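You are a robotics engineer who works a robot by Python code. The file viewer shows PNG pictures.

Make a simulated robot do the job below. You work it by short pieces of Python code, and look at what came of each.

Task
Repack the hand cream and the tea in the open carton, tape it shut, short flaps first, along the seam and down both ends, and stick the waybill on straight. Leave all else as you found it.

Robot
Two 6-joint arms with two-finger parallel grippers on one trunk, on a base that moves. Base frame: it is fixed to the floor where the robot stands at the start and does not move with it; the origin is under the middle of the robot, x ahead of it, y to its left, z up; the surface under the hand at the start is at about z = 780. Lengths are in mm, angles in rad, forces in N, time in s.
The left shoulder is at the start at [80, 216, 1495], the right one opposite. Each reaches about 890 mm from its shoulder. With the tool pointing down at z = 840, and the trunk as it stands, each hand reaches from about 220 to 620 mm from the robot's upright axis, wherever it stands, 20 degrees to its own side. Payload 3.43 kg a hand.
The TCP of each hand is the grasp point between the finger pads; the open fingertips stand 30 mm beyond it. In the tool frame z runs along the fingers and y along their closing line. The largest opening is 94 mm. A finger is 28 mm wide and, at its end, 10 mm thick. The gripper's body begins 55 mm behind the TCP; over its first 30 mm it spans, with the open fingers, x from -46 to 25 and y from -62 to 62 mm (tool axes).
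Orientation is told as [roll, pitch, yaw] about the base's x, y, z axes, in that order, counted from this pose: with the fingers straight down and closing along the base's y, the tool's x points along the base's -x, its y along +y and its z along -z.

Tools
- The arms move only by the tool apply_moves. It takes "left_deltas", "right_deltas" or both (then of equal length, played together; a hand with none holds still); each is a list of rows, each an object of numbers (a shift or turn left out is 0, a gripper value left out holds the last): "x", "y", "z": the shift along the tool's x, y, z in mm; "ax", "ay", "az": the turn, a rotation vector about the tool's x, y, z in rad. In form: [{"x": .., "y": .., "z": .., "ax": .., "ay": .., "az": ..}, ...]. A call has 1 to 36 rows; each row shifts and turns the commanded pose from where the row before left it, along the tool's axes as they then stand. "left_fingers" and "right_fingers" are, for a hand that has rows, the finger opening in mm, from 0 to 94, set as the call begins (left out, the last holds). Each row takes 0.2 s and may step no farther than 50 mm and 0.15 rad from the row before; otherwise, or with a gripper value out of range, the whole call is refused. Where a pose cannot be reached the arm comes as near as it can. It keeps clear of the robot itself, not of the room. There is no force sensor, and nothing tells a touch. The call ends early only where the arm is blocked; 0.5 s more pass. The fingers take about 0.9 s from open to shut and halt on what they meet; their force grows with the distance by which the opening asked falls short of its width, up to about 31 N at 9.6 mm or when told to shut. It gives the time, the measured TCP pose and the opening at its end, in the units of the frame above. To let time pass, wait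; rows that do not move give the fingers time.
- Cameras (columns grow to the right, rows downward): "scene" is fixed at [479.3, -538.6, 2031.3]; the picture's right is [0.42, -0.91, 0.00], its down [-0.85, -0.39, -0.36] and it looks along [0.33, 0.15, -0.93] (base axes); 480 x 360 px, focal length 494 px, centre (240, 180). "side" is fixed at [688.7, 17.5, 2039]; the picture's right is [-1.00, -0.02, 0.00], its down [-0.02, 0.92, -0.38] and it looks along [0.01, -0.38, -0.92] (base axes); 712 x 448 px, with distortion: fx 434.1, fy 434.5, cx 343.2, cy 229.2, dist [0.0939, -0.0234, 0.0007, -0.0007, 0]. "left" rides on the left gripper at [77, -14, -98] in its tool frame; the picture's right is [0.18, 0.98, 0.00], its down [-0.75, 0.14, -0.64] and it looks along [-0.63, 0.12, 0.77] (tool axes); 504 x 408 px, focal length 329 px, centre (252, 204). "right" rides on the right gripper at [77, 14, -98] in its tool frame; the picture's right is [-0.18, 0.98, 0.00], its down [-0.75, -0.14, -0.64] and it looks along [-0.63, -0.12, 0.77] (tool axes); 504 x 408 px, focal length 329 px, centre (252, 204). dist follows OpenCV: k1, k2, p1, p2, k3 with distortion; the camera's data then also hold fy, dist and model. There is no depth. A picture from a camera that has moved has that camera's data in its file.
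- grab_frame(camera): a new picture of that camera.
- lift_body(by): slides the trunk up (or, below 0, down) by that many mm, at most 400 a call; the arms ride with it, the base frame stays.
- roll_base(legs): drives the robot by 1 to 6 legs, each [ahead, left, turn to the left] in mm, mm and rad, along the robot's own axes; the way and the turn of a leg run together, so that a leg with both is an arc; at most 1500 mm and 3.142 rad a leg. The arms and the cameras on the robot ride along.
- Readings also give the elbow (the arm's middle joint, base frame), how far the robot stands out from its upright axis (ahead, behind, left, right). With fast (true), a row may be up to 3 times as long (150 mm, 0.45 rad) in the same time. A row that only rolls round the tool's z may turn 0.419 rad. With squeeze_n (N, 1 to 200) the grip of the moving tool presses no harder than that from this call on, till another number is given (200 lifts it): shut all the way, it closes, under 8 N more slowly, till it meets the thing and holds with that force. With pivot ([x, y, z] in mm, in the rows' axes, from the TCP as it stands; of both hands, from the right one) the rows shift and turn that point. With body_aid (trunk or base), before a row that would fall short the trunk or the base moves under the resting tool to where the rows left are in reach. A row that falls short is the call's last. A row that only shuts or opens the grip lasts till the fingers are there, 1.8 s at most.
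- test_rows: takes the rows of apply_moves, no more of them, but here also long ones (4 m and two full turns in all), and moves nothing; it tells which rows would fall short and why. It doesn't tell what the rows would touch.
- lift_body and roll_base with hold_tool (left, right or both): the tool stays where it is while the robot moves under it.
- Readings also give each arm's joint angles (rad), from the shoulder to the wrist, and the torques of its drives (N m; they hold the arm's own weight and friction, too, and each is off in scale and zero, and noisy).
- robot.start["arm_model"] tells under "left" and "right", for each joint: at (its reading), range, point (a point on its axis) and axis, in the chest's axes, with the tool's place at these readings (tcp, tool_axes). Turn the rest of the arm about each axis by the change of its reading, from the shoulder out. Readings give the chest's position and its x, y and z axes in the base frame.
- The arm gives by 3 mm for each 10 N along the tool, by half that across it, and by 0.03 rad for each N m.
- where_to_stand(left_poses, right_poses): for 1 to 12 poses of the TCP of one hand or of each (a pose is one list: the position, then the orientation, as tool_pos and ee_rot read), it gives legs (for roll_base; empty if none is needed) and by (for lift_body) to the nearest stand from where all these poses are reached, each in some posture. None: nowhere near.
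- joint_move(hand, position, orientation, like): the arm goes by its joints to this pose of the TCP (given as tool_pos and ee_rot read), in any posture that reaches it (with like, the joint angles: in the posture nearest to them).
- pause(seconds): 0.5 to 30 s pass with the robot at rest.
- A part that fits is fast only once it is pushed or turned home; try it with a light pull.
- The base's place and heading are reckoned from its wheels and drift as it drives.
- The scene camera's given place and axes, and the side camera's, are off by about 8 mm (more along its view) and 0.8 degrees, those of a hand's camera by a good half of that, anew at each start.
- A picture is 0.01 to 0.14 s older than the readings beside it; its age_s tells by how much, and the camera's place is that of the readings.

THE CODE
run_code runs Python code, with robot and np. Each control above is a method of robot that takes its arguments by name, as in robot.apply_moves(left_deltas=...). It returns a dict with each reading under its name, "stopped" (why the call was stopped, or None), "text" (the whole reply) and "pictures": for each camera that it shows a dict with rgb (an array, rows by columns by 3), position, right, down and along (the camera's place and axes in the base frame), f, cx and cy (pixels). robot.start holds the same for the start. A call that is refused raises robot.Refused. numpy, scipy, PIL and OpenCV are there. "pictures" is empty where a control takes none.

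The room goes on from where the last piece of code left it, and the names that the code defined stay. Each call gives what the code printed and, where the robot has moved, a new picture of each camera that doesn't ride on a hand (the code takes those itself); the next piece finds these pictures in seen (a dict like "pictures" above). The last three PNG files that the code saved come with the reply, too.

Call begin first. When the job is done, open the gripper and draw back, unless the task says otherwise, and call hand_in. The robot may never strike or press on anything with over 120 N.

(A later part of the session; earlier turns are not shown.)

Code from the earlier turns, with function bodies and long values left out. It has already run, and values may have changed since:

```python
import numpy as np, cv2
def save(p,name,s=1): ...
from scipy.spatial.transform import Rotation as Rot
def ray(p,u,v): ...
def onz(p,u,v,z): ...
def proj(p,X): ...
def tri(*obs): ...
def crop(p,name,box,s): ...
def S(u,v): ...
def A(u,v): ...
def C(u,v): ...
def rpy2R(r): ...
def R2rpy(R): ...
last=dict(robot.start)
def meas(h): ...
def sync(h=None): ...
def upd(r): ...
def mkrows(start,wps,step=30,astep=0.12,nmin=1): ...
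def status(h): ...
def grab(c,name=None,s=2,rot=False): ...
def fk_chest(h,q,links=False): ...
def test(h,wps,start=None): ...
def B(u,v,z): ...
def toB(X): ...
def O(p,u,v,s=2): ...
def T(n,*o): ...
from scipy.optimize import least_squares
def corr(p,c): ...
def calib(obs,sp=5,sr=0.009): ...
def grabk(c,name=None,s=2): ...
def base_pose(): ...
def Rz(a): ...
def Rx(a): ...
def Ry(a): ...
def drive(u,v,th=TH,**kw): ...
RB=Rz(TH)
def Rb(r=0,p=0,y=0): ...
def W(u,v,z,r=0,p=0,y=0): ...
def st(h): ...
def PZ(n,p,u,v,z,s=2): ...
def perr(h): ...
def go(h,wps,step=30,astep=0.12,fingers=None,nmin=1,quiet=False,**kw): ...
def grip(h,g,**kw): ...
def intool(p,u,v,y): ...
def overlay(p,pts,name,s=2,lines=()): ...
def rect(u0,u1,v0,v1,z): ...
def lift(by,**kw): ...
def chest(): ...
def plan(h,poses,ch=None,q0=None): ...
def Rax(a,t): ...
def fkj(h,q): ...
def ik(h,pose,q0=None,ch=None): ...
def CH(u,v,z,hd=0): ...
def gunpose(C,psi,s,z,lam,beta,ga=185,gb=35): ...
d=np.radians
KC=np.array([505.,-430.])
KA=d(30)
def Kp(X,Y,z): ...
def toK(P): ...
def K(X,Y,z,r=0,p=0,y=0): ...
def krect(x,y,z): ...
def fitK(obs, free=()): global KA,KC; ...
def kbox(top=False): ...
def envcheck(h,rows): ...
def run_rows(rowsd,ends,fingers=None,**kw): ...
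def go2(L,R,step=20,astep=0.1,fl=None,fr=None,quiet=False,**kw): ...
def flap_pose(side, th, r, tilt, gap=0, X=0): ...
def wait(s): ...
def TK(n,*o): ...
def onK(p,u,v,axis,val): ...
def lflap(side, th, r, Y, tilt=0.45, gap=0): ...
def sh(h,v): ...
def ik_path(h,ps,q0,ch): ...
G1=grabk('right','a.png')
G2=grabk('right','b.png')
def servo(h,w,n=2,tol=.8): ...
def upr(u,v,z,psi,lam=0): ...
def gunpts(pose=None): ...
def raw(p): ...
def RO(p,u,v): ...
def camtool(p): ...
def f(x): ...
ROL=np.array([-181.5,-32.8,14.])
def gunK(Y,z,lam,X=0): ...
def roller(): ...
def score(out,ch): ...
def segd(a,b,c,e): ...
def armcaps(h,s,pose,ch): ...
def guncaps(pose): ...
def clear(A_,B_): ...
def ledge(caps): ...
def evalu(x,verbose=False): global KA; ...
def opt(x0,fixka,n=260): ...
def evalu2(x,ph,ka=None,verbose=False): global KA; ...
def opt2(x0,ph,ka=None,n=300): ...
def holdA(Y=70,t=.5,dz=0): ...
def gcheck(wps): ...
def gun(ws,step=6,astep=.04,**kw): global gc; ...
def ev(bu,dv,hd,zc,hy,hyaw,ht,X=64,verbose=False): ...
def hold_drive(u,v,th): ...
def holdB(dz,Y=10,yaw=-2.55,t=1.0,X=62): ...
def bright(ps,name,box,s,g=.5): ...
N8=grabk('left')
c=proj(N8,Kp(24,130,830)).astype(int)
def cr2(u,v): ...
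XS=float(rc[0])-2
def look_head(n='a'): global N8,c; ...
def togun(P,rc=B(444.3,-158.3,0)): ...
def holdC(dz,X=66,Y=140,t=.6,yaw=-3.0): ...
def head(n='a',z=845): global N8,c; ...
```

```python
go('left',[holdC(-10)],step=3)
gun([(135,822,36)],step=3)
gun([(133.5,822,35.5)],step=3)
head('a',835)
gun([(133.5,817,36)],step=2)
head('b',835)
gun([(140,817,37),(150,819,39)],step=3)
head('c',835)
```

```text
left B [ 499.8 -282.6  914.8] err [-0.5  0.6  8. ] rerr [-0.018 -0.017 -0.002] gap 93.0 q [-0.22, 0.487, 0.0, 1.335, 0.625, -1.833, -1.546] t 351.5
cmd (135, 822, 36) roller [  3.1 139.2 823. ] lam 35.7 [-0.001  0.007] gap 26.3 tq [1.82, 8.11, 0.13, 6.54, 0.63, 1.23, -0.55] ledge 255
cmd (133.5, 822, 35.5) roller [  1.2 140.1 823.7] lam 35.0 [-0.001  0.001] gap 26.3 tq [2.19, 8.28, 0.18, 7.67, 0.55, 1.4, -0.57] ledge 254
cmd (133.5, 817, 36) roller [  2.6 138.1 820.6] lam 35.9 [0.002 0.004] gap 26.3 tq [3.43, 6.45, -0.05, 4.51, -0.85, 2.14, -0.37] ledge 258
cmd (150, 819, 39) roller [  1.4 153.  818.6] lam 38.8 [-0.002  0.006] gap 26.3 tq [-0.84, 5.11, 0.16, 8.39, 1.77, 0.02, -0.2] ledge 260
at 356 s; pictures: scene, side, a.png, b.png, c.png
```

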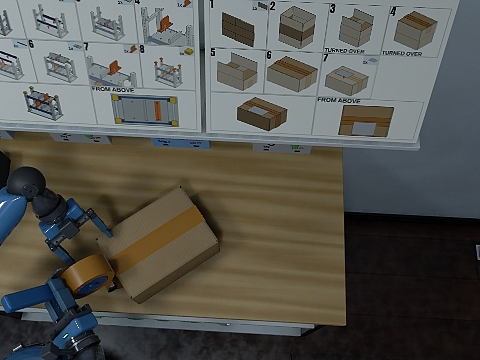

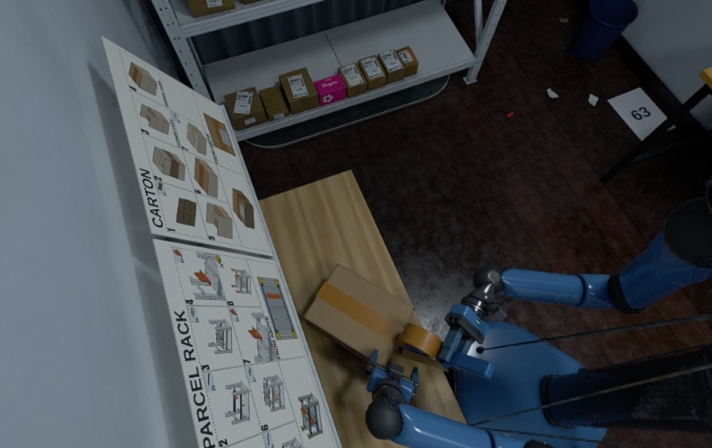

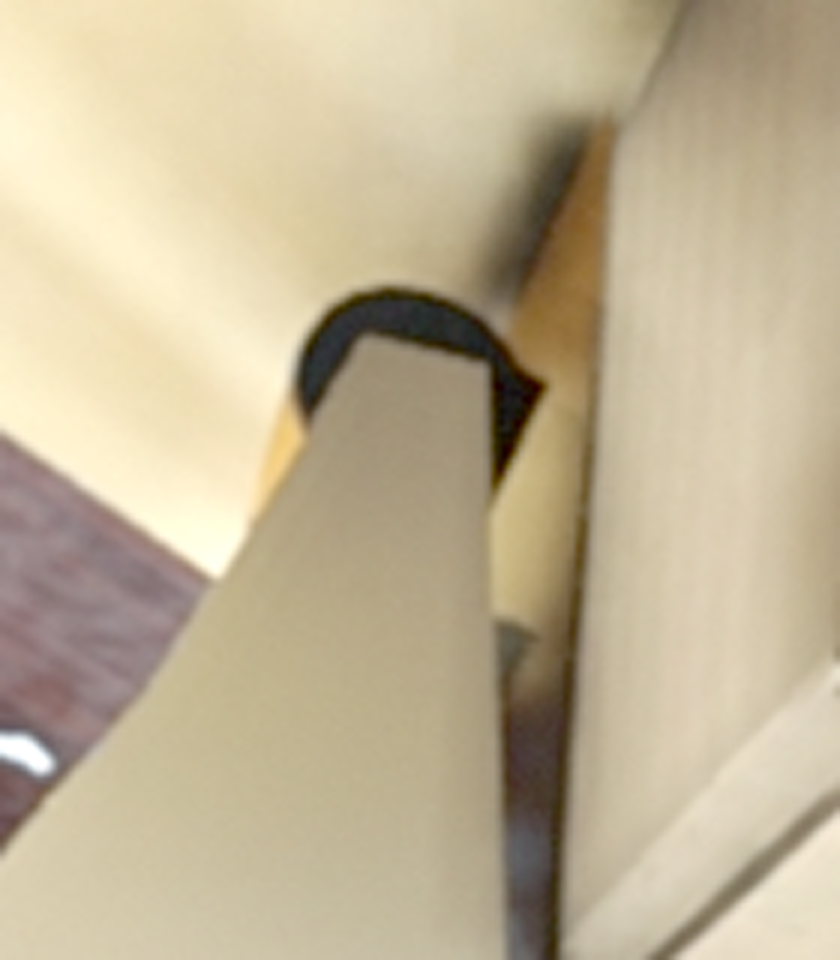

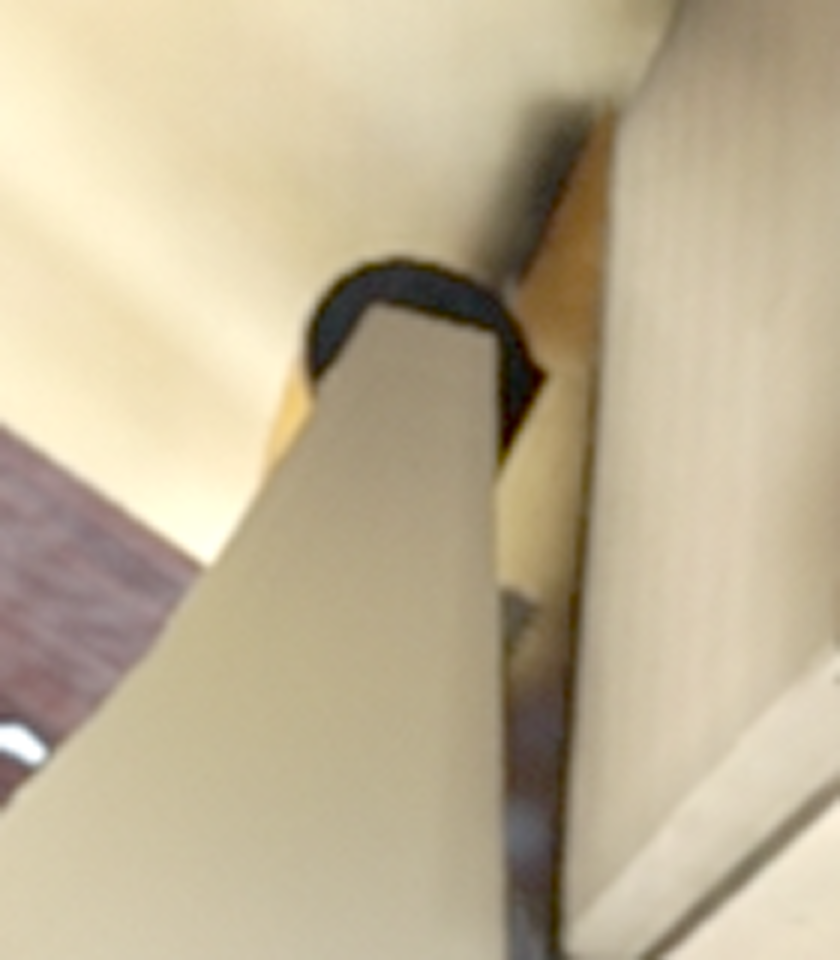

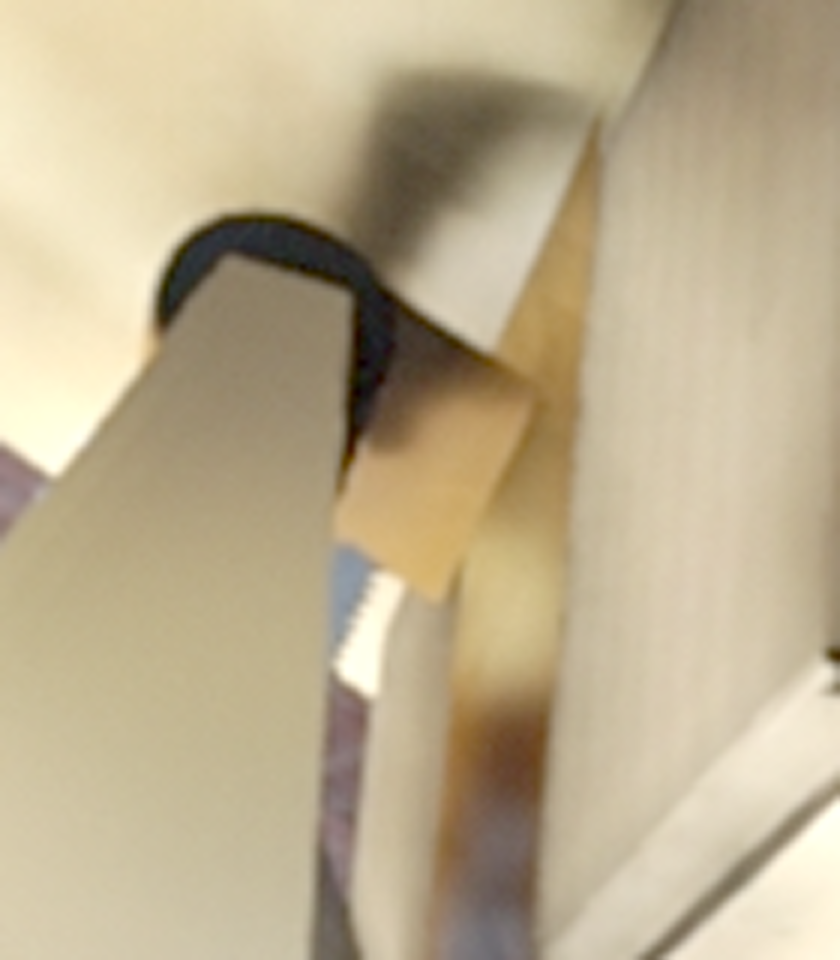

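```python
gun([(148,812,50),(143,802,54)],step=3,astep=.025)
gun([(140.5,801,50)],step=2,astep=.02)
head('a',830)
gun([(140.5,801,47.5)],step=2,astep=.02)
head('b',830)
```

```text
cmd (143, 802, 54) roller [  2.  145.3 802.8] lam 54.0 [-0.005  0.003] gap 26.3 tq [-0.69, 4.08, 0.16, 8.18, 1.5, -0.32, -0.16] ledge 272
cmd (140.5, 801, 50) roller [  3.6 140.6 803.1] lam 50.3 [-0.004  0.   ] gap 26.3 tq [-0.59, 4.51, 0.05, 8.27, 1.6, -0.28, -0.28] ledge 290
cmd (140.5, 801, 47.5) roller [  2.  141.  802.9] lam 47.7 [-0.005  0.005] gap 26.3 tq [-1.08, 5.25, 0.35, 8.74, 1.55, -0.19, -0.17] ledge 286
at 364 s; pictures: scene, side, a.png, b.png
```

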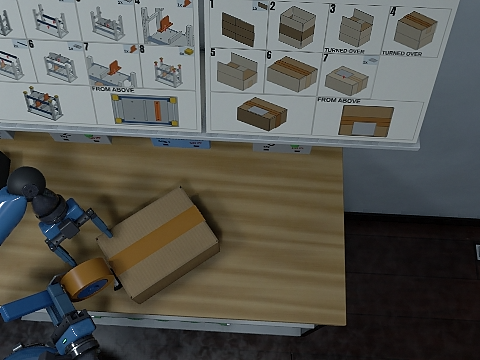

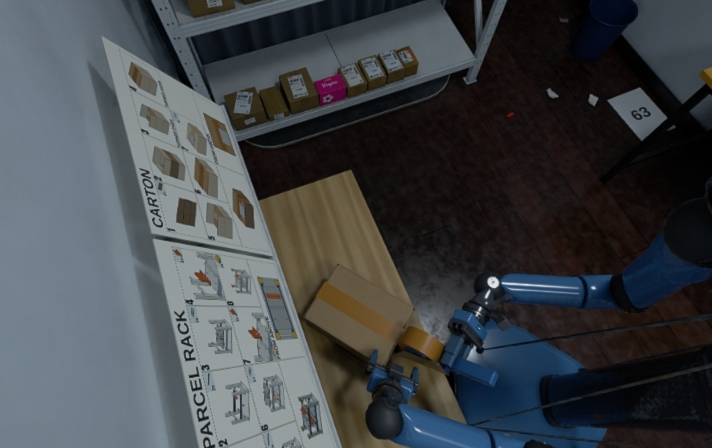

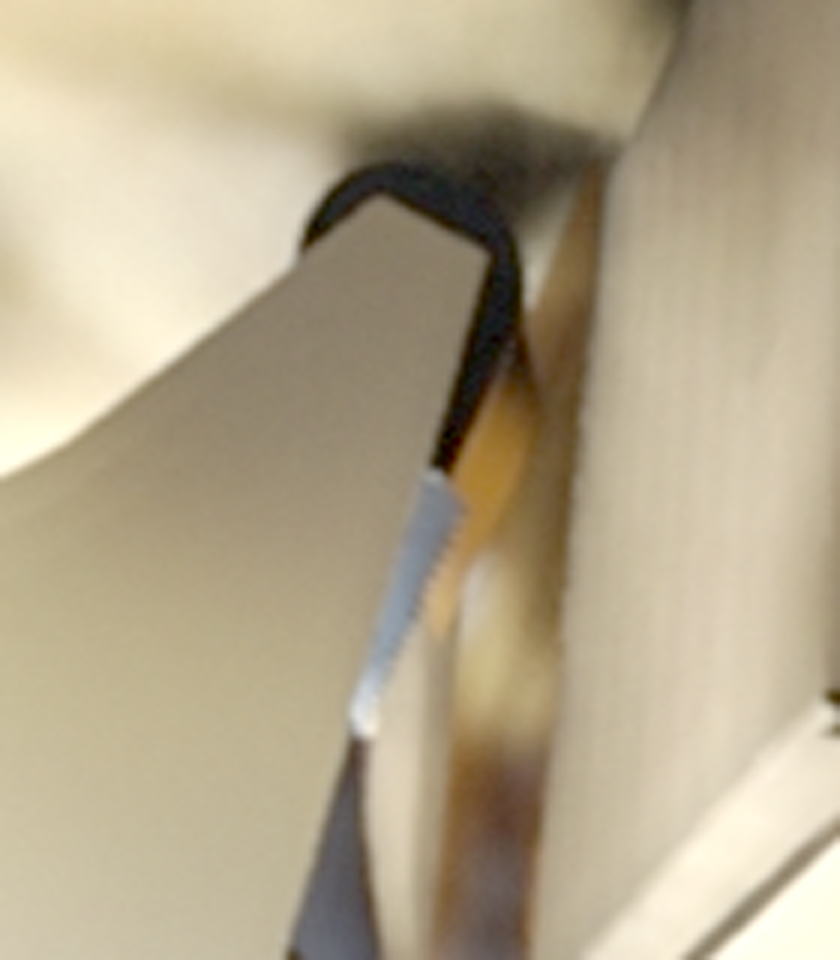

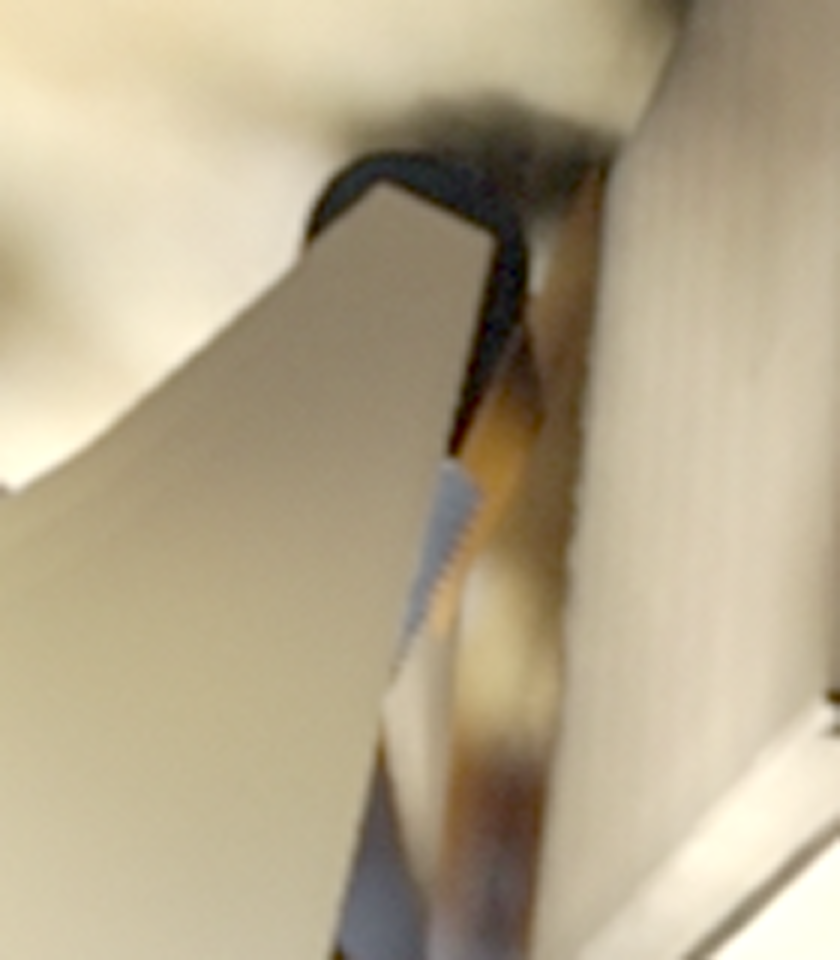

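```python
import inspect
print(st('right'), st('left'))
head('a',810)
p=grab('side'); 
from PIL import Image
Image.fromarray(p['rgb']).resize((1424,896)).save('side.png')
p=grab('right'); Image.fromarray(p['rgb']).resize((1008,816)).save('right.png')
```

```text
right B [ 356.8 -256.8  949.3] err [0.2 1.4 1.5] rerr [ 0.001 -0.006 -0.005] gap 26.3 q [0.016, -0.342, 0.0, 1.895, 1.583, -1.087, 0.721] t 364.1
left B [ 500.4 -283.6  916.4] err [ 0.1 -0.4  9.6] rerr [-0.02  -0.018 -0.002] gap 93.9 q [-0.22, 0.487, 0.0, 1.339, 0.625, -1.831, -1.546] t 364.1
None None
at 364 s; pictures: a.png, side.png, right.png
```

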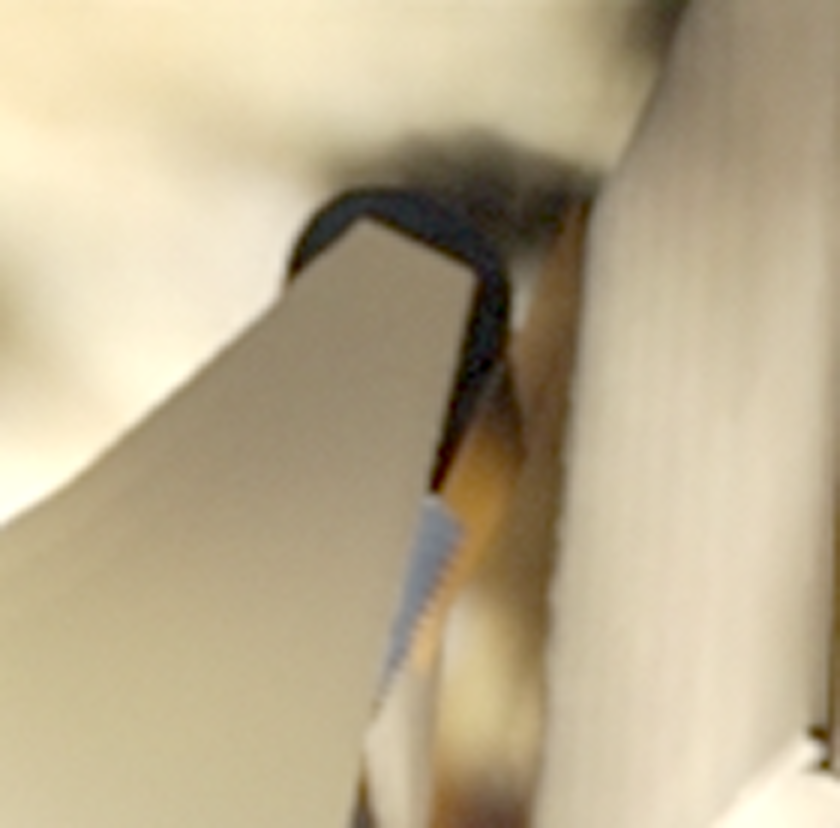

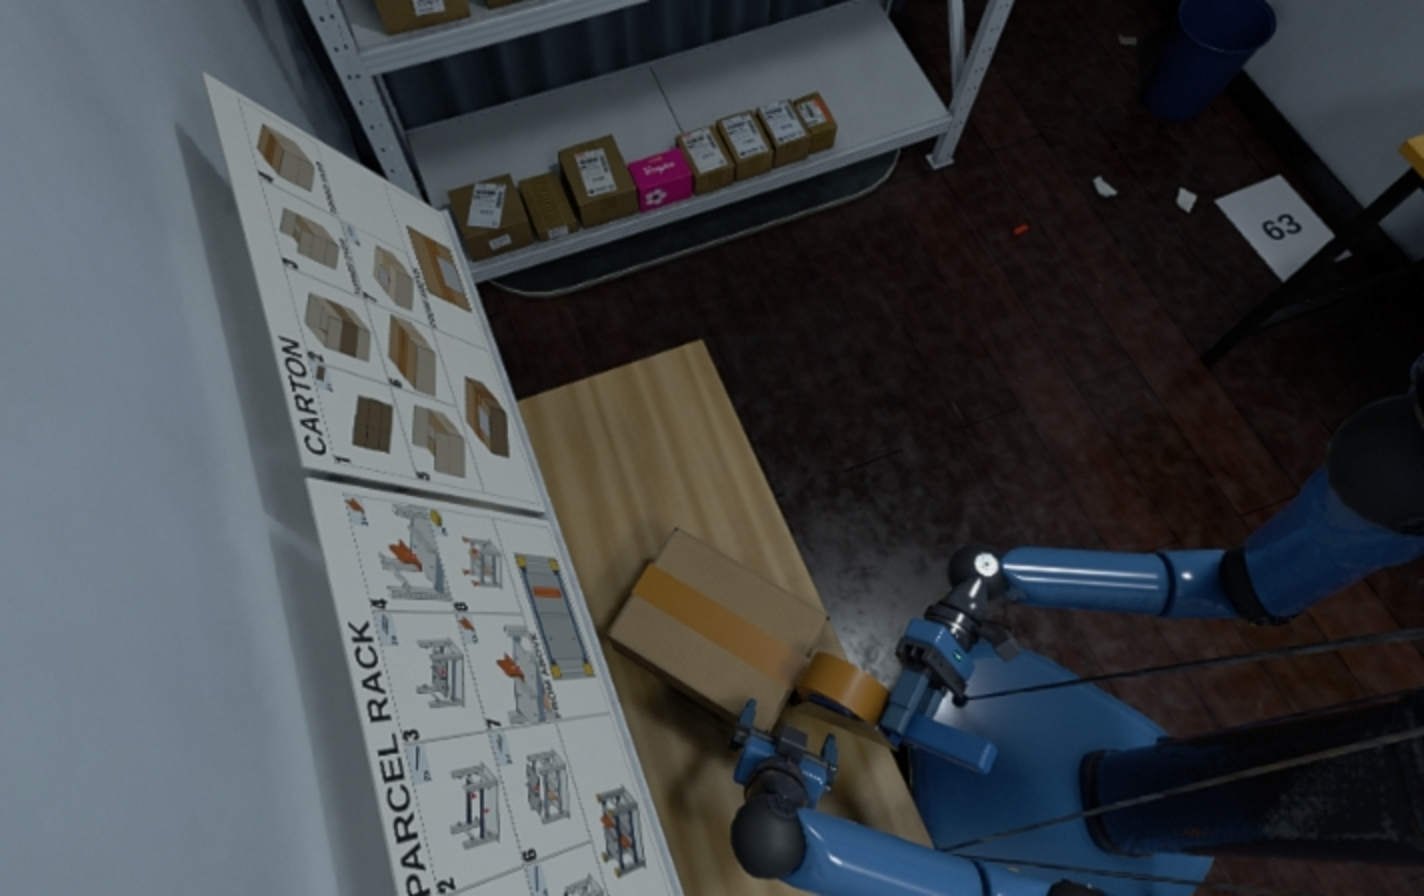

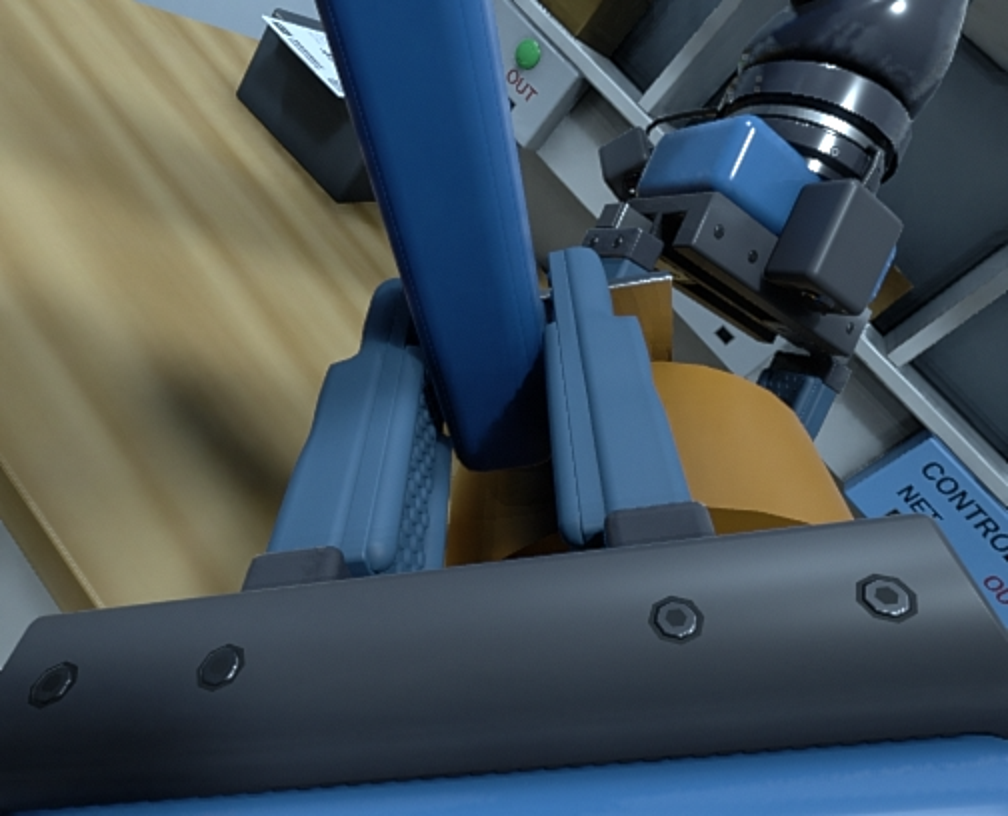

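```python
print(ROL,KC,KA,XS)
print(roller())
import os;print(sorted(os.listdir('.')))
```

```text
[-181.5  -32.8   14. ] [ 525.38040598 -446.03900806] 0.6797830585383124 0.7999999999999998
(array([  2. , 141. , 802.9]), np.float64(47.7), array([-0.005,  0.005]))
['.link', '.mark', '.new', '.shown', 'a.png', 'b.png', 'c.png', 'left.png', 'now.json', 'pics', 'printed.txt', 'right.png', 'scene.png', 'side.png']
at 364 s; pictures: none, as the robot has not moved
```

```python
RK=lambda:RB@Rz(KA)
def gun3(X,Y,z,lam,psi=0,tau=0):
    # lam lean, psi yaw (deg, tool z from +X toward -Y), tau tilt about own heading
    l=d(lam);a=np.array([0,np.sin(l),np.cos(l)]);b=np.array([0,-np.cos(l),np.sin(l)])
    R=RK()@Rz(-d(psi))@Rot.from_rotvec([0,d(tau),0]).as_matrix()@np.array([a,b,np.cross(a,b)]).T
    return Kp(X,Y,z)-R@ROL,R
def _cyl(a,b,r,cs,n=36): return [(a+r*np.cos(t),b+r*np.sin(t),c) for t in np.linspace(0,2*np.pi,n,endpoint=False) for c in cs]
def _poly(P,cs):
    L=[]
    for i in range(len(P)):
        for t in np.linspace(0,1,14):
            q=np.array(P[i])*(1-t)+np.array(P[(i+1)%len(P)])*t
            L+=[(q[0],q[1],c) for c in cs]
    return L
GP=dict(roller=_cyl(0,0,12,(-26,0,26)),roll=_cyl(105.3,59.5,60,(-28,-14,0,14,28),72),
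        plate=_poly([(-8,-6),(-6,8),(13.8,22.3),(75,72),(140,75),(170,50),(170,15),(60,-12)],(-34,-28)),
        blade=[(11.5,25.2,c) for c in np.linspace(-26,26,5)])
GP={k:np.array(v,float)*[1,1,-1]+ROL for k,v in GP.items()}
WALL=125
def gclear(pose):
    p,R=pose[:2];o={}
    for k,v in GP.items():
        P=(p+v@R.T-Kp(0,0,0))@RK()
        q=np.abs(P-[0,WALL-124,835])-[92,124,52.5]
        sd=np.linalg.norm(np.maximum(q,0),axis=1)+np.minimum(q.max(1),0)
        o[k]=(round(sd.min()),round(P[:,2].min()-783))
    return o
ANC=np.array([0,122,815.])
def span(pose,anc=None):
    p,R=pose[:2];g=(R.T@(Kp(*(ANC if anc is None else anc))-p)-ROL)*[1,1,-1]
    L=np.hypot(g[0],g[1]);ang=np.degrees(np.arctan2(g[1],g[0])-np.arcsin(min(12/L,1)))
    return dict(L=round(np.sqrt(max(L*L-144,0))),c=round(g[2]),ang=round(ang))
path=[(0,140.5,801,47.5,0),(0,148,822,47,0),(5,160,840,36,12),(12,168,846,22,30),(22,171,846,10,50),(34,170,840,0,70),(44,166,828,-5,85),(48,164,815,-8,90),(48,163,803,-10,90),(48,163,803,-36,90)]
for w in path: P=gun3(*w);print(w,gclear(P),span(P))
q=plan('right',[gun3(*w) for w in path],None,np.array(last['right_joint angles']) if 'right_joint angles' in last else None)
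print([k for k in last.keys()])
```

```text
(0, 140.5, 801, 47.5, 0) {'roller': (4, 6), 'roll': (1, 73), 'plate': (6, 8), 'blade': (7, 44)} {'L': 20, 'c': 0, 'ang': 69}
(0, 148, 822, 47, 0) {'roller': (11, 27), 'roll': (18, 94), 'plate': (13, 29), 'blade': (14, 65)} {'L': 24, 'c': 0, 'ang': 126}
(5, 160, 840, 36, 12) {'roller': (18, 45), 'roll': (25, 117), 'plate': (17, 47), 'blade': (16, 81)} {'L': 44, 'c': -3, 'ang': 144}
(12, 168, 846, 22, 30) {'roller': (20, 51), 'roll': (20, 123), 'plate': (7, 53), 'blade': (13, 83)} {'L': 54, 'c': -13, 'ang': 134}
(22, 171, 846, 10, 50) {'roller': (18, 51), 'roll': (13, 117), 'plate': (0, 54), 'blade': (11, 79)} {'L': 56, 'c': -23, 'ang': 121}
(34, 170, 840, 0, 70) {'roller': (16, 45), 'roll': (-2, 102), 'plate': (-2, 49), 'blade': (12, 68)} {'L': 53, 'c': -33, 'ang': 105}
(44, 166, 828, -5, 85) {'roller': (14, 33), 'roll': (3, 85), 'plate': (1, 38), 'blade': (13, 54)} {'L': 48, 'c': -40, 'ang': 86}
(48, 164, 815, -8, 90) {'roller': (13, 20), 'roll': (11, 68), 'plate': (5, 25), 'blade': (13, 40)} {'L': 46, 'c': -42, 'ang': 68}
(48, 163, 803, -10, 90) {'roller': (12, 8), 'roll': (10, 53), 'plate': (4, 13), 'blade': (12, 27)} {'L': 48, 'c': -41, 'ang': 52}
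(48, 163, 803, -36, 90) {'roller': (12, 8), 'roll': (10, 10), 'plate': (4, 10), 'blade': (12, 14)} {'L': 48, 'c': -41, 'ang': 26}
[ 356.  -258.7  947.8] q [ 0.02 -0.34  0.    1.9   1.58 -1.1   0.73] err 0.0 marg 0.67 elb [ -93. -258.  989.] wr [ 197. -388.  948.]
[ 352.1 -253.9  969.8] q [ 0.01 -0.36  0.    1.98  1.54 -1.09  0.81] err 0.0 marg 0.58 elb [-100. -256.  991.] wr [ 193. -383.  970.]
[ 379.9 -253.4 1006.1] q [-0.15 -0.39  0.    2.11  1.39 -0.73  1.18] err 0.0 marg 0.45 elb [-113. -269.  993.] wr [ 197. -346. 1006.]
[ 409.4 -272.9 1026.6] q [-0.35 -0.37  0.    2.17  0.75 -0.3   2.03] err 0.0 marg 0.40 elb [-110. -289.  992.] wr [ 207. -305. 1027.]
[ 421.1 -297.3 1030.4] q [-0.55 -0.33  0.    2.15 -0.97 -0.42  3.89] err 0.0 marg -0.89 elb [ -93. -306.  988.] wr [ 220. -258. 1030.]
[ 416.  -313.3 1021.5] q [-0.72 -0.24  0.    2.05 -1.37 -0.89  4.4 ] err 0.0 marg -1.40 elb [ -60. -310.  982.] wr [ 240. -208. 1022.]
[ 410.6 -312.9 1006. ] q [-0.82 -0.13  0.    1.9  -1.5  -1.24  4.59] err 0.0 marg -1.58 elb [ -21. -298.  979.] wr [ 268. -165. 1006.]
[ 405.9 -313.7  990.2] q [-0.84 -0.1   0.    1.82 -1.53 -1.34  4.7 ] err 0.0 marg -1.69 elb [ -11. -293.  978.] wr [ 277. -154.  990.]
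[ 401.8 -318.3  976. ] q [-0.84 -0.11  0.    1.79 -1.54 -1.33  4.78] err 0.0 marg -1.77 elb [ -16. -295.  978.] wr [ 273. -159.  976.]
[ 347.8 -362.   930.6] q [-0.77 -0.28  0.    1.8  -1.59 -1.27  5.4 ] err 0.0 marg -2.39 elb [ -74. -318.  984.] wr [ 219. -202.  931.]
['stopped', 'text', 'time', 'left_tool_pos', 'left_ee_rot', 'left_finger_gap', 'left_joint angles', 'left_joint torques', 'left_elbow', 'right_tool_pos', 'right_ee_rot', 'right_finger_gap', 'right_joint angles', 'right_joint torques', 'right_elbow', 'trunk travel left (down, up)', 'robot x, y, heading', 'stands out', 'chest position', 'chest axes', 'pictures', 'arm_model', "left joints allow a turn about the tool's z of", "right joints allow a turn about the tool's z of", 'right hand out of reach, approached as far as the arm can', 'left hand out of reach, approached as far as the arm can']
at 364 s; pictures: none, as the robot has not moved
```

```python
def ik5(w,q5,q0,tau0=0):
    cp,cR_=chest()
    def f(x):
        q=np.array([x[0],x[1],0,x[2],q5,x[3],x[4]]);p,R,_,_=fkj('right',q);P,Q=gun3(*w,x[5])
        return np.r_[cp+cR_@p-P,300*Rot.from_matrix(Q.T@cR_@R).as_rotvec()]
    s=least_squares(f,[q0[0],q0[1],q0[3],q0[5],q0[6],tau0],x_scale=[1,1,1,1,1,50]);x=s.x
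    return np.array([x[0],x[1],0,x[2],q5,x[3],x[4]]),x[5],np.abs(s.fun).max()
path=[(0,140.5,801,47.5,0),(0,148,822,47,0),(4,158,836,37,12),(10,166,842,25,28),(18,170,842,15,44),(26,171,840,8,58),(34,170,836,2,72),(44,167,826,-4,85),(48,165,815,-8,90),(48,164,803,-10,90),(48,164,803,-36,90)]
q=np.array(last['right_joint angles']);tau=0;PW=[]
for w in path:
    q,tau,e=ik5(w,1.58,q,tau);P=gun3(*w,tau);PW.append((*w,tau));print(w,'tau %.1f e %.1f'%(tau,e),q.round(2),gclear(P),span(P))
print(toK(meas('left')[0]))
```

```text
(0, 140.5, 801, 47.5, 0) tau -0.1 e 0.0 [ 0.03 -0.34  0.    1.9   1.58 -1.1   0.73] {'roller': (4, 6), 'roll': (1, 73), 'plate': (6, 8), 'blade': (7, 44)} {'L': 20, 'c': 0, 'ang': 69}
(0, 148, 822, 47, 0) tau -1.3 e 0.0 [ 0.03 -0.37  0.    1.97  1.58 -1.1   0.78] {'roller': (11, 26), 'roll': (17, 94), 'plate': (13, 30), 'blade': (14, 65)} {'L': 24, 'c': 0, 'ang': 126}
(4, 158, 836, 37, 12) tau -3.9 e 0.0 [-0.12 -0.41  0.    2.07  1.58 -0.75  0.98] {'roller': (16, 39), 'roll': (23, 111), 'plate': (16, 45), 'blade': (15, 76)} {'L': 40, 'c': -2, 'ang': 141}
(10, 166, 842, 25, 28) tau -6.2 e 0.0 [-0.32 -0.43  0.    2.11  1.58 -0.27  1.16] {'roller': (18, 44), 'roll': (22, 116), 'plate': (10, 52), 'blade': (14, 77)} {'L': 50, 'c': -9, 'ang': 134}
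(18, 170, 842, 15, 44) tau -6.9 e 0.0 [-0.53 -0.41  0.    2.1   1.58  0.22  1.27] {'roller': (18, 44), 'roll': (16, 112), 'plate': (5, 53), 'blade': (13, 73)} {'L': 54, 'c': -17, 'ang': 124}
(26, 171, 840, 8, 58) tau -6.5 e 0.0 [-0.69 -0.34  0.    2.06  1.58  0.62  1.34] {'roller': (18, 42), 'roll': (8, 106), 'plate': (2, 51), 'blade': (13, 69)} {'L': 54, 'c': -25, 'ang': 116}
(34, 170, 836, 2, 72) tau -5.0 e 0.0 [-0.8  -0.24  0.    1.98  1.58  0.98  1.39] {'roller': (17, 39), 'roll': (1, 98), 'plate': (2, 47), 'blade': (14, 63)} {'L': 52, 'c': -33, 'ang': 106}
(44, 167, 826, -4, 85) tau -2.5 e 0.0 [-0.85 -0.13  0.    1.87  1.58  1.26  1.48] {'roller': (15, 30), 'roll': (7, 83), 'plate': (5, 37), 'blade': (14, 52)} {'L': 48, 'c': -40, 'ang': 87}
(48, 165, 815, -8, 90) tau -1.3 e 0.0 [-0.86 -0.1   0.    1.81  1.58  1.35  1.57] {'roller': (14, 19), 'roll': (13, 67), 'plate': (6, 26), 'blade': (14, 39)} {'L': 46, 'c': -43, 'ang': 69}
(48, 164, 803, -10, 90) tau -0.8 e 0.0 [-0.85 -0.11  0.    1.78  1.58  1.34  1.65] {'roller': (13, 8), 'roll': (11, 53), 'plate': (5, 13), 'blade': (13, 27)} {'L': 48, 'c': -42, 'ang': 53}
(48, 164, 803, -36, 90) tau 1.1 e 0.0 [-0.77 -0.28  0.    1.81  1.58  1.26  2.23] {'roller': (13, 8), 'roll': (9, 10), 'plate': (3, 10), 'blade': (13, 14)} {'L': 48, 'c': -42, 'ang': 25}
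[ 82.6 142.  916.4]
at 364 s; pictures: none, as the robot has not moved
```

```python
def hboxes(gap):
    g=gap/2
    return [([-14,g,-55],[14,g+20,30]),([-14,-g-20,-55],[14,-g,30]),([-46,-62,-85],[25,62,-55]),([-50,-62,-200],[101,62,-85])]
def boxpts(bs): return np.array([[x,y,z] for lo,hi in bs for x in np.linspace(lo[0],hi[0],4) for y in np.linspace(lo[1],hi[1],4) for z in np.linspace(lo[2],hi[2],5)])
HANDLE=np.array([(a,b,-c) for a in np.linspace(170,295,8) for b in (19,47) for c in (-30,4)])+ROL
def vsleft(pose,lp=None):
    lp=lp or meas('left');V=np.vstack(list(GP.values())+[HANDLE,boxpts(hboxes(27))])
    P=(pose[0]+V@pose[1].T-lp[0])@lp[1];w=1e9
    for lo,hi in hboxes(last['left_finger_gap']):
        lo,hi=np.array(lo),np.array(hi);q=np.abs(P-(lo+hi)/2)-(hi-lo)/2
        w=min(w,(np.linalg.norm(np.maximum(q,0),axis=1)+np.minimum(q.max(1),0)).min())
    return round(w)
path=[(0,148,822,47,0),(2,158,836,37,12),(6,167,842,25,28),(14,173,842,14,44),(22,176,840,7,58),(32,176,836,1,72),(43,170,826,-4,85),(48,166,815,-8,90),(48,165,804,-10,90)]
q=np.array(last['right_joint angles']);tau=0;PW=[]
for w in path:
    q,tau,e=ik5(w,1.58,q,tau);P=gun3(*w,tau);PW.append((*w,tau));print(w,'tau %.1f'%(tau),gclear(P),span(P),vsleft(P))
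if min(vsleft(gun3(*w)) for w in PW)>8:
    go('right',[gun3(*w) for w in PW[:5]],step=10,astep=.06);print(roller(),last['right_joint torques']);st('left')
    head('a',830)
```

```text
(0, 148, 822, 47, 0) tau -1.3 {'roller': (11, 26), 'roll': (17, 94), 'plate': (13, 30), 'blade': (14, 65)} {'L': 24, 'c': 0, 'ang': 126} 24
(2, 158, 836, 37, 12) tau -3.8 {'roller': (16, 39), 'roll': (23, 111), 'plate': (16, 45), 'blade': (15, 76)} {'L': 40, 'c': -4, 'ang': 141} 4
(6, 167, 842, 25, 28) tau -6.0 {'roller': (19, 44), 'roll': (22, 116), 'plate': (11, 52), 'blade': (15, 77)} {'L': 50, 'c': -13, 'ang': 135} 2
(14, 173, 842, 14, 44) tau -6.8 {'roller': (21, 44), 'roll': (15, 112), 'plate': (7, 53), 'blade': (16, 73)} {'L': 54, 'c': -22, 'ang': 124} 7
(22, 176, 840, 7, 58) tau -6.3 {'roller': (23, 42), 'roll': (8, 105), 'plate': (7, 51), 'blade': (18, 69)} {'L': 54, 'c': -31, 'ang': 116} 16
(32, 176, 836, 1, 72) tau -4.9 {'roller': (23, 39), 'roll': (4, 97), 'plate': (8, 47), 'blade': (20, 63)} {'L': 52, 'c': -40, 'ang': 105} 26
(43, 170, 826, -4, 85) tau -2.5 {'roller': (18, 30), 'roll': (10, 83), 'plate': (8, 37), 'blade': (17, 52)} {'L': 47, 'c': -44, 'ang': 87} 17
(48, 166, 815, -8, 90) tau -1.3 {'roller': (15, 19), 'roll': (14, 67), 'plate': (7, 26), 'blade': (15, 39)} {'L': 46, 'c': -44, 'ang': 69} 13
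(48, 165, 804, -10, 90) tau -0.9 {'roller': (14, 9), 'roll': (13, 54), 'plate': (6, 14), 'blade': (14, 28)} {'L': 48, 'c': -43, 'ang': 54} 15
at 364 s; pictures: none, as the robot has not moved
```

```python
path=[(0,148,822,46,0),(-6,158,838,33,10),(-6,167,842,20,26),(5,174,842,11,44),(19,176,840,6,58),(32,176,836,1,72),(43,170,826,-4,85),(48,166,815,-8,90),(48,165,804,-10,90)]
q=np.array(last['right_joint angles']);tau=0;PW=[]
for w in path:
    q,tau,e=ik5(w,1.58,q,tau);P=gun3(*w,tau);PW.append((*w,tau));print(w,'tau %.1f'%(tau),gclear(P),span(P),vsleft(P))
if min(vsleft(gun3(*w)) for w in PW)>8:
    go('right',[gun3(*w) for w in PW[:5]],step=10,astep=.06);print(roller(),last['right_joint torques']);st('left')
    head('a',830)
```

```text
(0, 148, 822, 46, 0) tau -1.5 {'roller': (11, 26), 'roll': (16, 94), 'plate': (13, 30), 'blade': (14, 64)} {'L': 24, 'c': 0, 'ang': 125} 23
(-6, 158, 838, 33, 10) tau -4.3 {'roller': (17, 41), 'roll': (22, 114), 'plate': (14, 47), 'blade': (14, 76)} {'L': 40, 'c': -10, 'ang': 141} 14
(-6, 167, 842, 20, 26) tau -6.1 {'roller': (20, 44), 'roll': (18, 115), 'plate': (8, 52), 'blade': (14, 76)} {'L': 46, 'c': -22, 'ang': 133} 15
(5, 174, 842, 11, 44) tau -6.6 {'roller': (22, 44), 'roll': (13, 110), 'plate': (6, 53), 'blade': (16, 72)} {'L': 50, 'c': -29, 'ang': 124} 14
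(19, 176, 840, 6, 58) tau -6.3 {'roller': (23, 42), 'roll': (7, 105), 'plate': (6, 52), 'blade': (18, 68)} {'L': 52, 'c': -33, 'ang': 116} 17
(32, 176, 836, 1, 72) tau -4.9 {'roller': (23, 39), 'roll': (4, 97), 'plate': (8, 47), 'blade': (20, 63)} {'L': 52, 'c': -40, 'ang': 105} 26
(43, 170, 826, -4, 85) tau -2.5 {'roller': (18, 30), 'roll': (10, 83), 'plate': (8, 37), 'blade': (17, 52)} {'L': 47, 'c': -44, 'ang': 87} 17
(48, 166, 815, -8, 90) tau -1.3 {'roller': (15, 19), 'roll': (14, 67), 'plate': (7, 26), 'blade': (15, 39)} {'L': 46, 'c': -44, 'ang': 69} 13
(48, 165, 804, -10, 90) tau -0.9 {'roller': (14, 9), 'roll': (13, 54), 'plate': (6, 14), 'blade': (14, 28)} {'L': 48, 'c': -43, 'ang': 54} 15
right B [ 393.4 -297.6 1022.5] err [0.5 1.4 1.2] rerr [ 0.002 -0.003 -0.   ] gap 26.3 q [-0.682, -0.37, 0.0, 2.08, 1.58, 0.616, 1.382] t 369.6
(array([ 21. , 176.8, 841.3]), np.float64(8.5), array([-0.843,  0.111])) [-1.07, 4.53, 0.33, 8.61, -1.34, -0.28, -0.11]
left B [ 500.5 -283.7  916.4] err [ 0.2 -0.4  9.6] rerr [-0.02  -0.018 -0.002] gap 93.9 q [-0.22, 0.487, 0.0, 1.339, 0.625, -1.831, -1.546] t 369.6
at 370 s; pictures: scene, side, a.png
```

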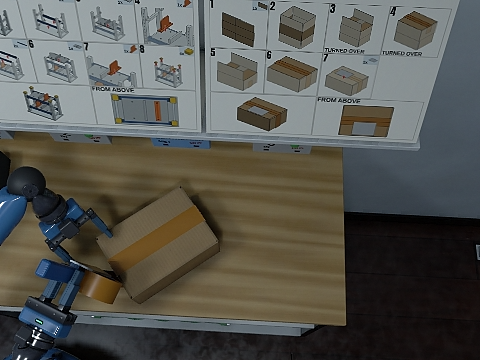

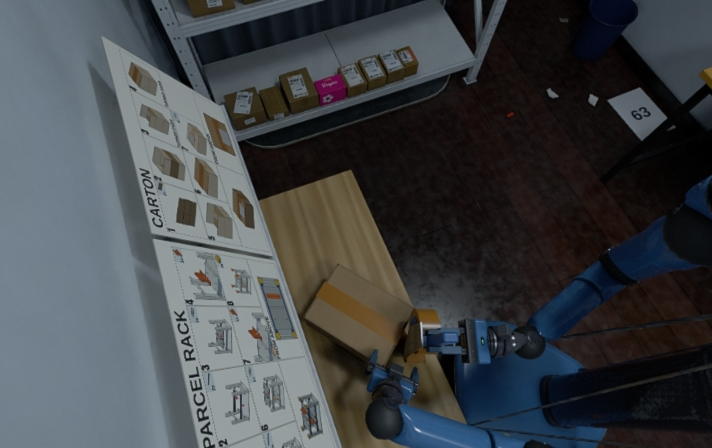

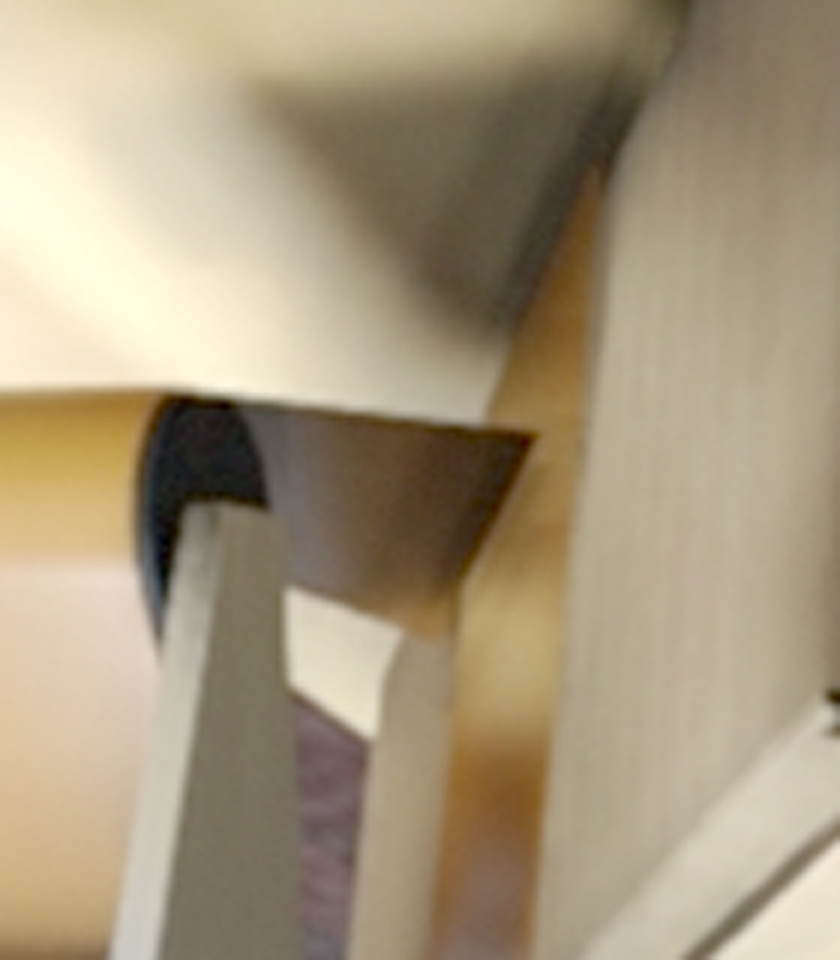

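```python
def head2(n='a',Yw=121,z0=830,hw=90,s=5,marks=True,X0=24,Y0=138):
    p=grabk('left');c=proj(p,Kp(X0,Y0,z0)).astype(int);box=(max(c[0]-hw,0),max(c[1]-hw,0),c[0]+hw,c[1]+hw)
    a=np.mean([grab('left')['rgb'].astype(float) for i in range(3)],axis=0)[box[1]:box[3],box[0]:box[2]]
    a=(np.clip(a/np.percentile(a,99),0,1)**.5*255).astype(np.uint8);im=cv2.resize(a,None,fx=s,fy=s,interpolation=cv2.INTER_CUBIC)
    f=lambda X:tuple(int(round(x)) for x in (proj(p,X)-box[:2]+.5)*s-.5)
    if marks:
        for z in (783,800,820,840,860,885):
            for X in (-24,24):
                cv2.circle(im,f(Kp(X,Yw,z)),3,(255,0,0) if X>0 else (0,0,255),-1);cv2.putText(im,str(z),f(Kp(X,Yw,z)),0,.45,(255,0,0) if X>0 else (0,0,255),1)
        for X in gunpts(): cv2.circle(im,f(X),2,(0,200,0),-1)
    Image.fromarray(im).save(n+'.png')
head2('a');grabk('left','b.png')
```

```text
at 370 s; pictures: a.png, b.png
```

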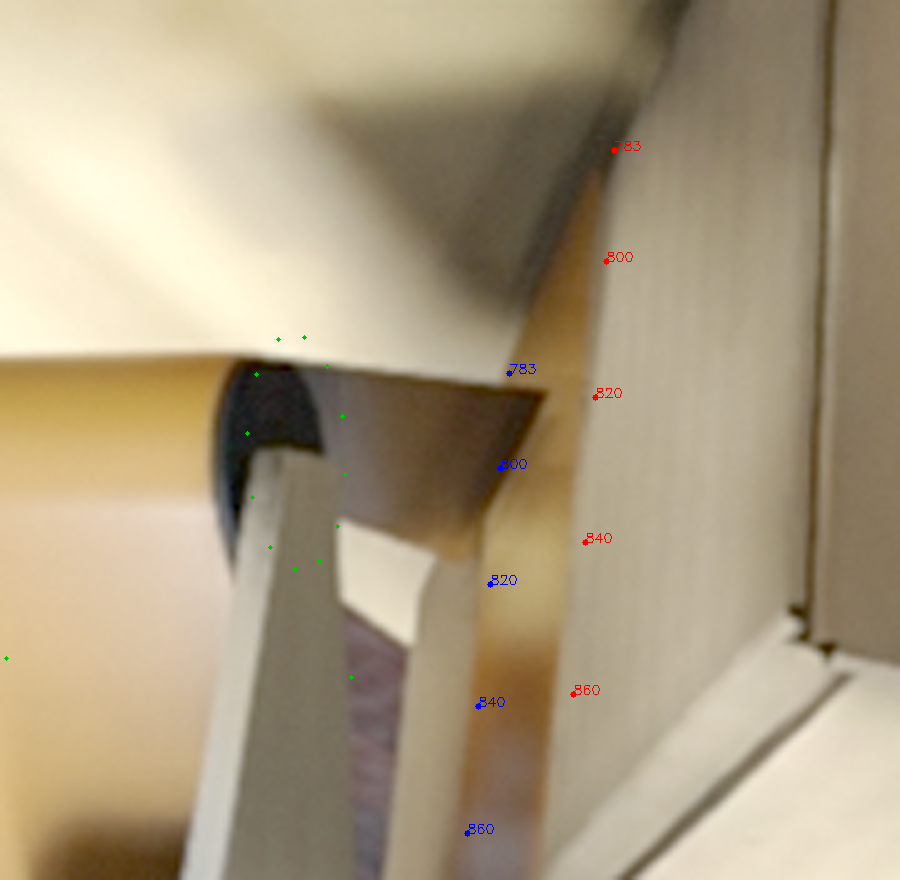

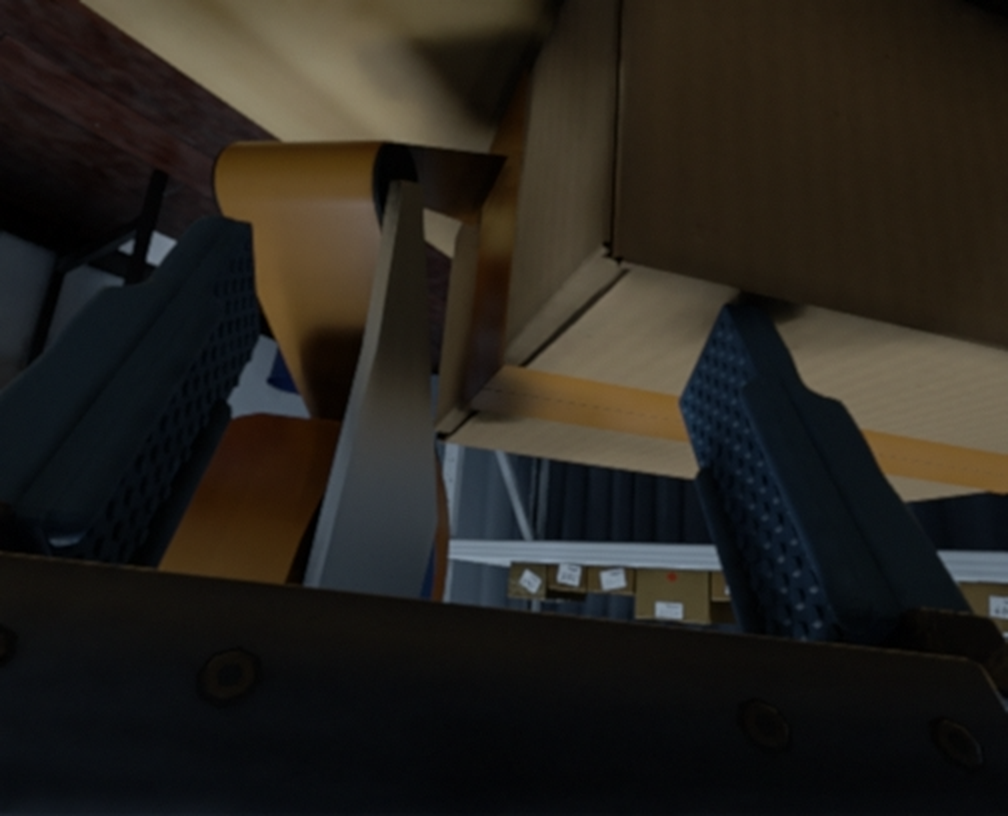

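```python
go('right',[gun3(*w) for w in PW[5:]],step=8,astep=.06);print(roller(),last['right_joint torques']);st('left')
head2('a',z0=815,X0=30,Y0=145)
```

```text
right B [ 399.1 -314.8  978. ] err [ 0.2 -0.   1.2] rerr [ 0.001  0.001 -0.002] gap 26.3 q [-0.848, -0.108, 0.0, 1.784, 1.581, 1.346, 1.641] t 372.7
(array([ 48.1, 165. , 805.1]), np.float64(0.8), array([-1.   ,  0.013])) [-0.84, 9.37, 0.27, 7.49, -2.11, -0.3, -0.07]
left B [ 500.4 -283.8  916.4] err [ 0.2 -0.5  9.6] rerr [-0.02  -0.018 -0.002] gap 93.9 q [-0.22, 0.487, 0.0, 1.339, 0.625, -1.831, -1.546] t 372.7
at 373 s; pictures: scene, side, a.png
```

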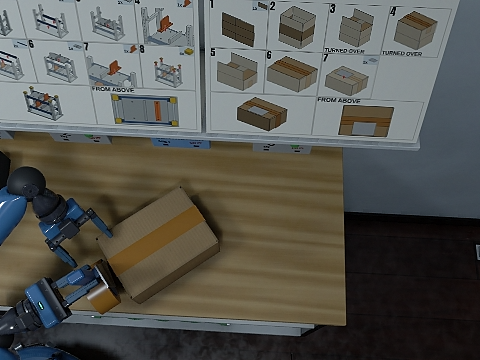

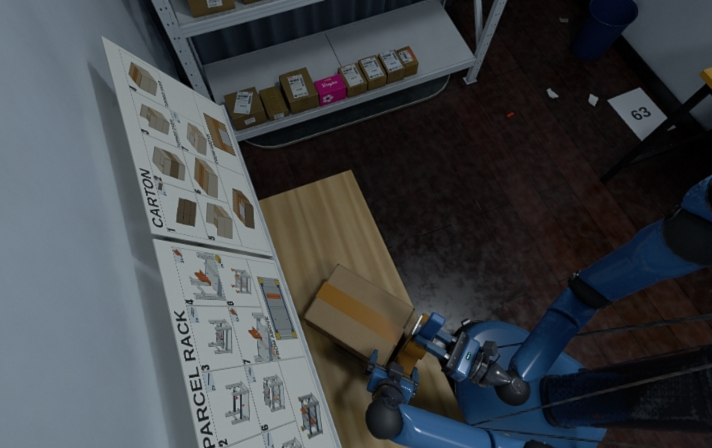

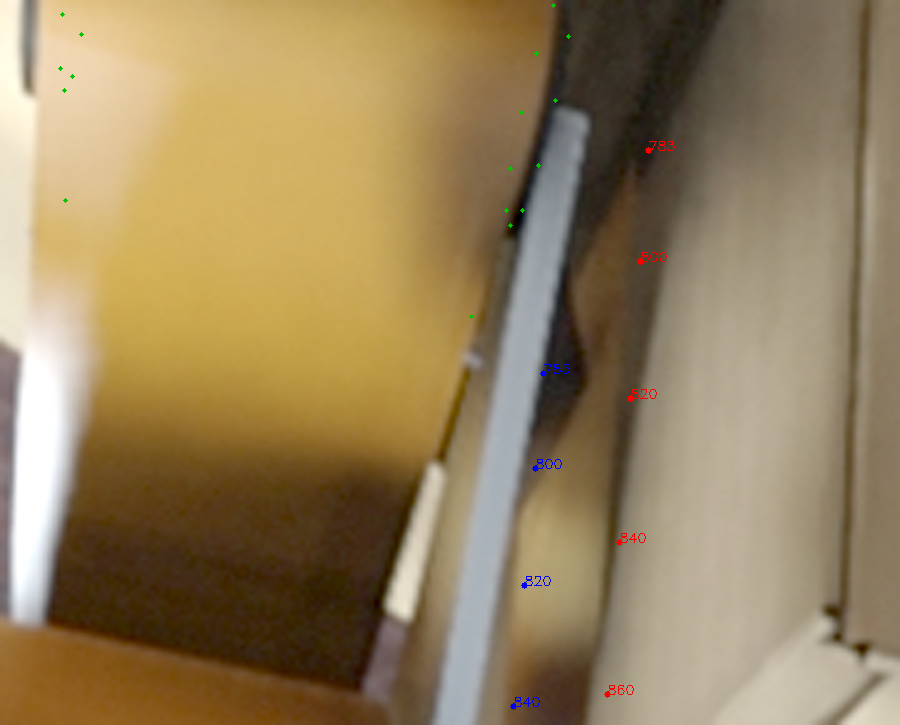

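```python
W2=[(48,165,803,-20,90,-.5),(51,165,802,-28,90,0),(54,165,802,-36,90,0)]
for w in W2: print(gclear(gun3(*w)),span(gun3(*w)),vsleft(gun3(*w)))
go('right',[gun3(*w) for w in W2],step=4,astep=.04);print(roller(),last['right_joint torques']);st('left')
head2('a',z0=815,X0=30,Y0=145)
```

```text
{'roller': (14, 8), 'roll': (12, 38), 'plate': (6, 12), 'blade': (14, 22)} {'L': 48, 'c': -43, 'ang': 42} 32
{'roller': (14, 7), 'roll': (12, 24), 'plate': (6, 10), 'blade': (14, 17)} {'L': 51, 'c': -43, 'ang': 35} 42
{'roller': (14, 7), 'roll': (12, 9), 'plate': (6, 9), 'blade': (14, 13)} {'L': 54, 'c': -43, 'ang': 28} 52
right B [ 351.7 -355.9  930.1] err [0.5 0.7 0.5] rerr [0.    0.002 0.003] gap 26.3 q [-0.785, -0.269, 0.0, 1.789, 1.56, 1.278, 2.244] t 377.2
(array([ 54.7, 165.8, 802.3]), np.float64(-0.2), array([-1.   , -0.002])) [-0.72, 5.81, 0.24, 7.92, -2.08, -0.06, 0.02]
left B [ 500.4 -283.8  916.4] err [ 0.2 -0.5  9.6] rerr [-0.02  -0.018 -0.002] gap 94.0 q [-0.22, 0.487, 0.0, 1.339, 0.625, -1.831, -1.546] t 377.2
at 377 s; pictures: scene, side, a.png
```

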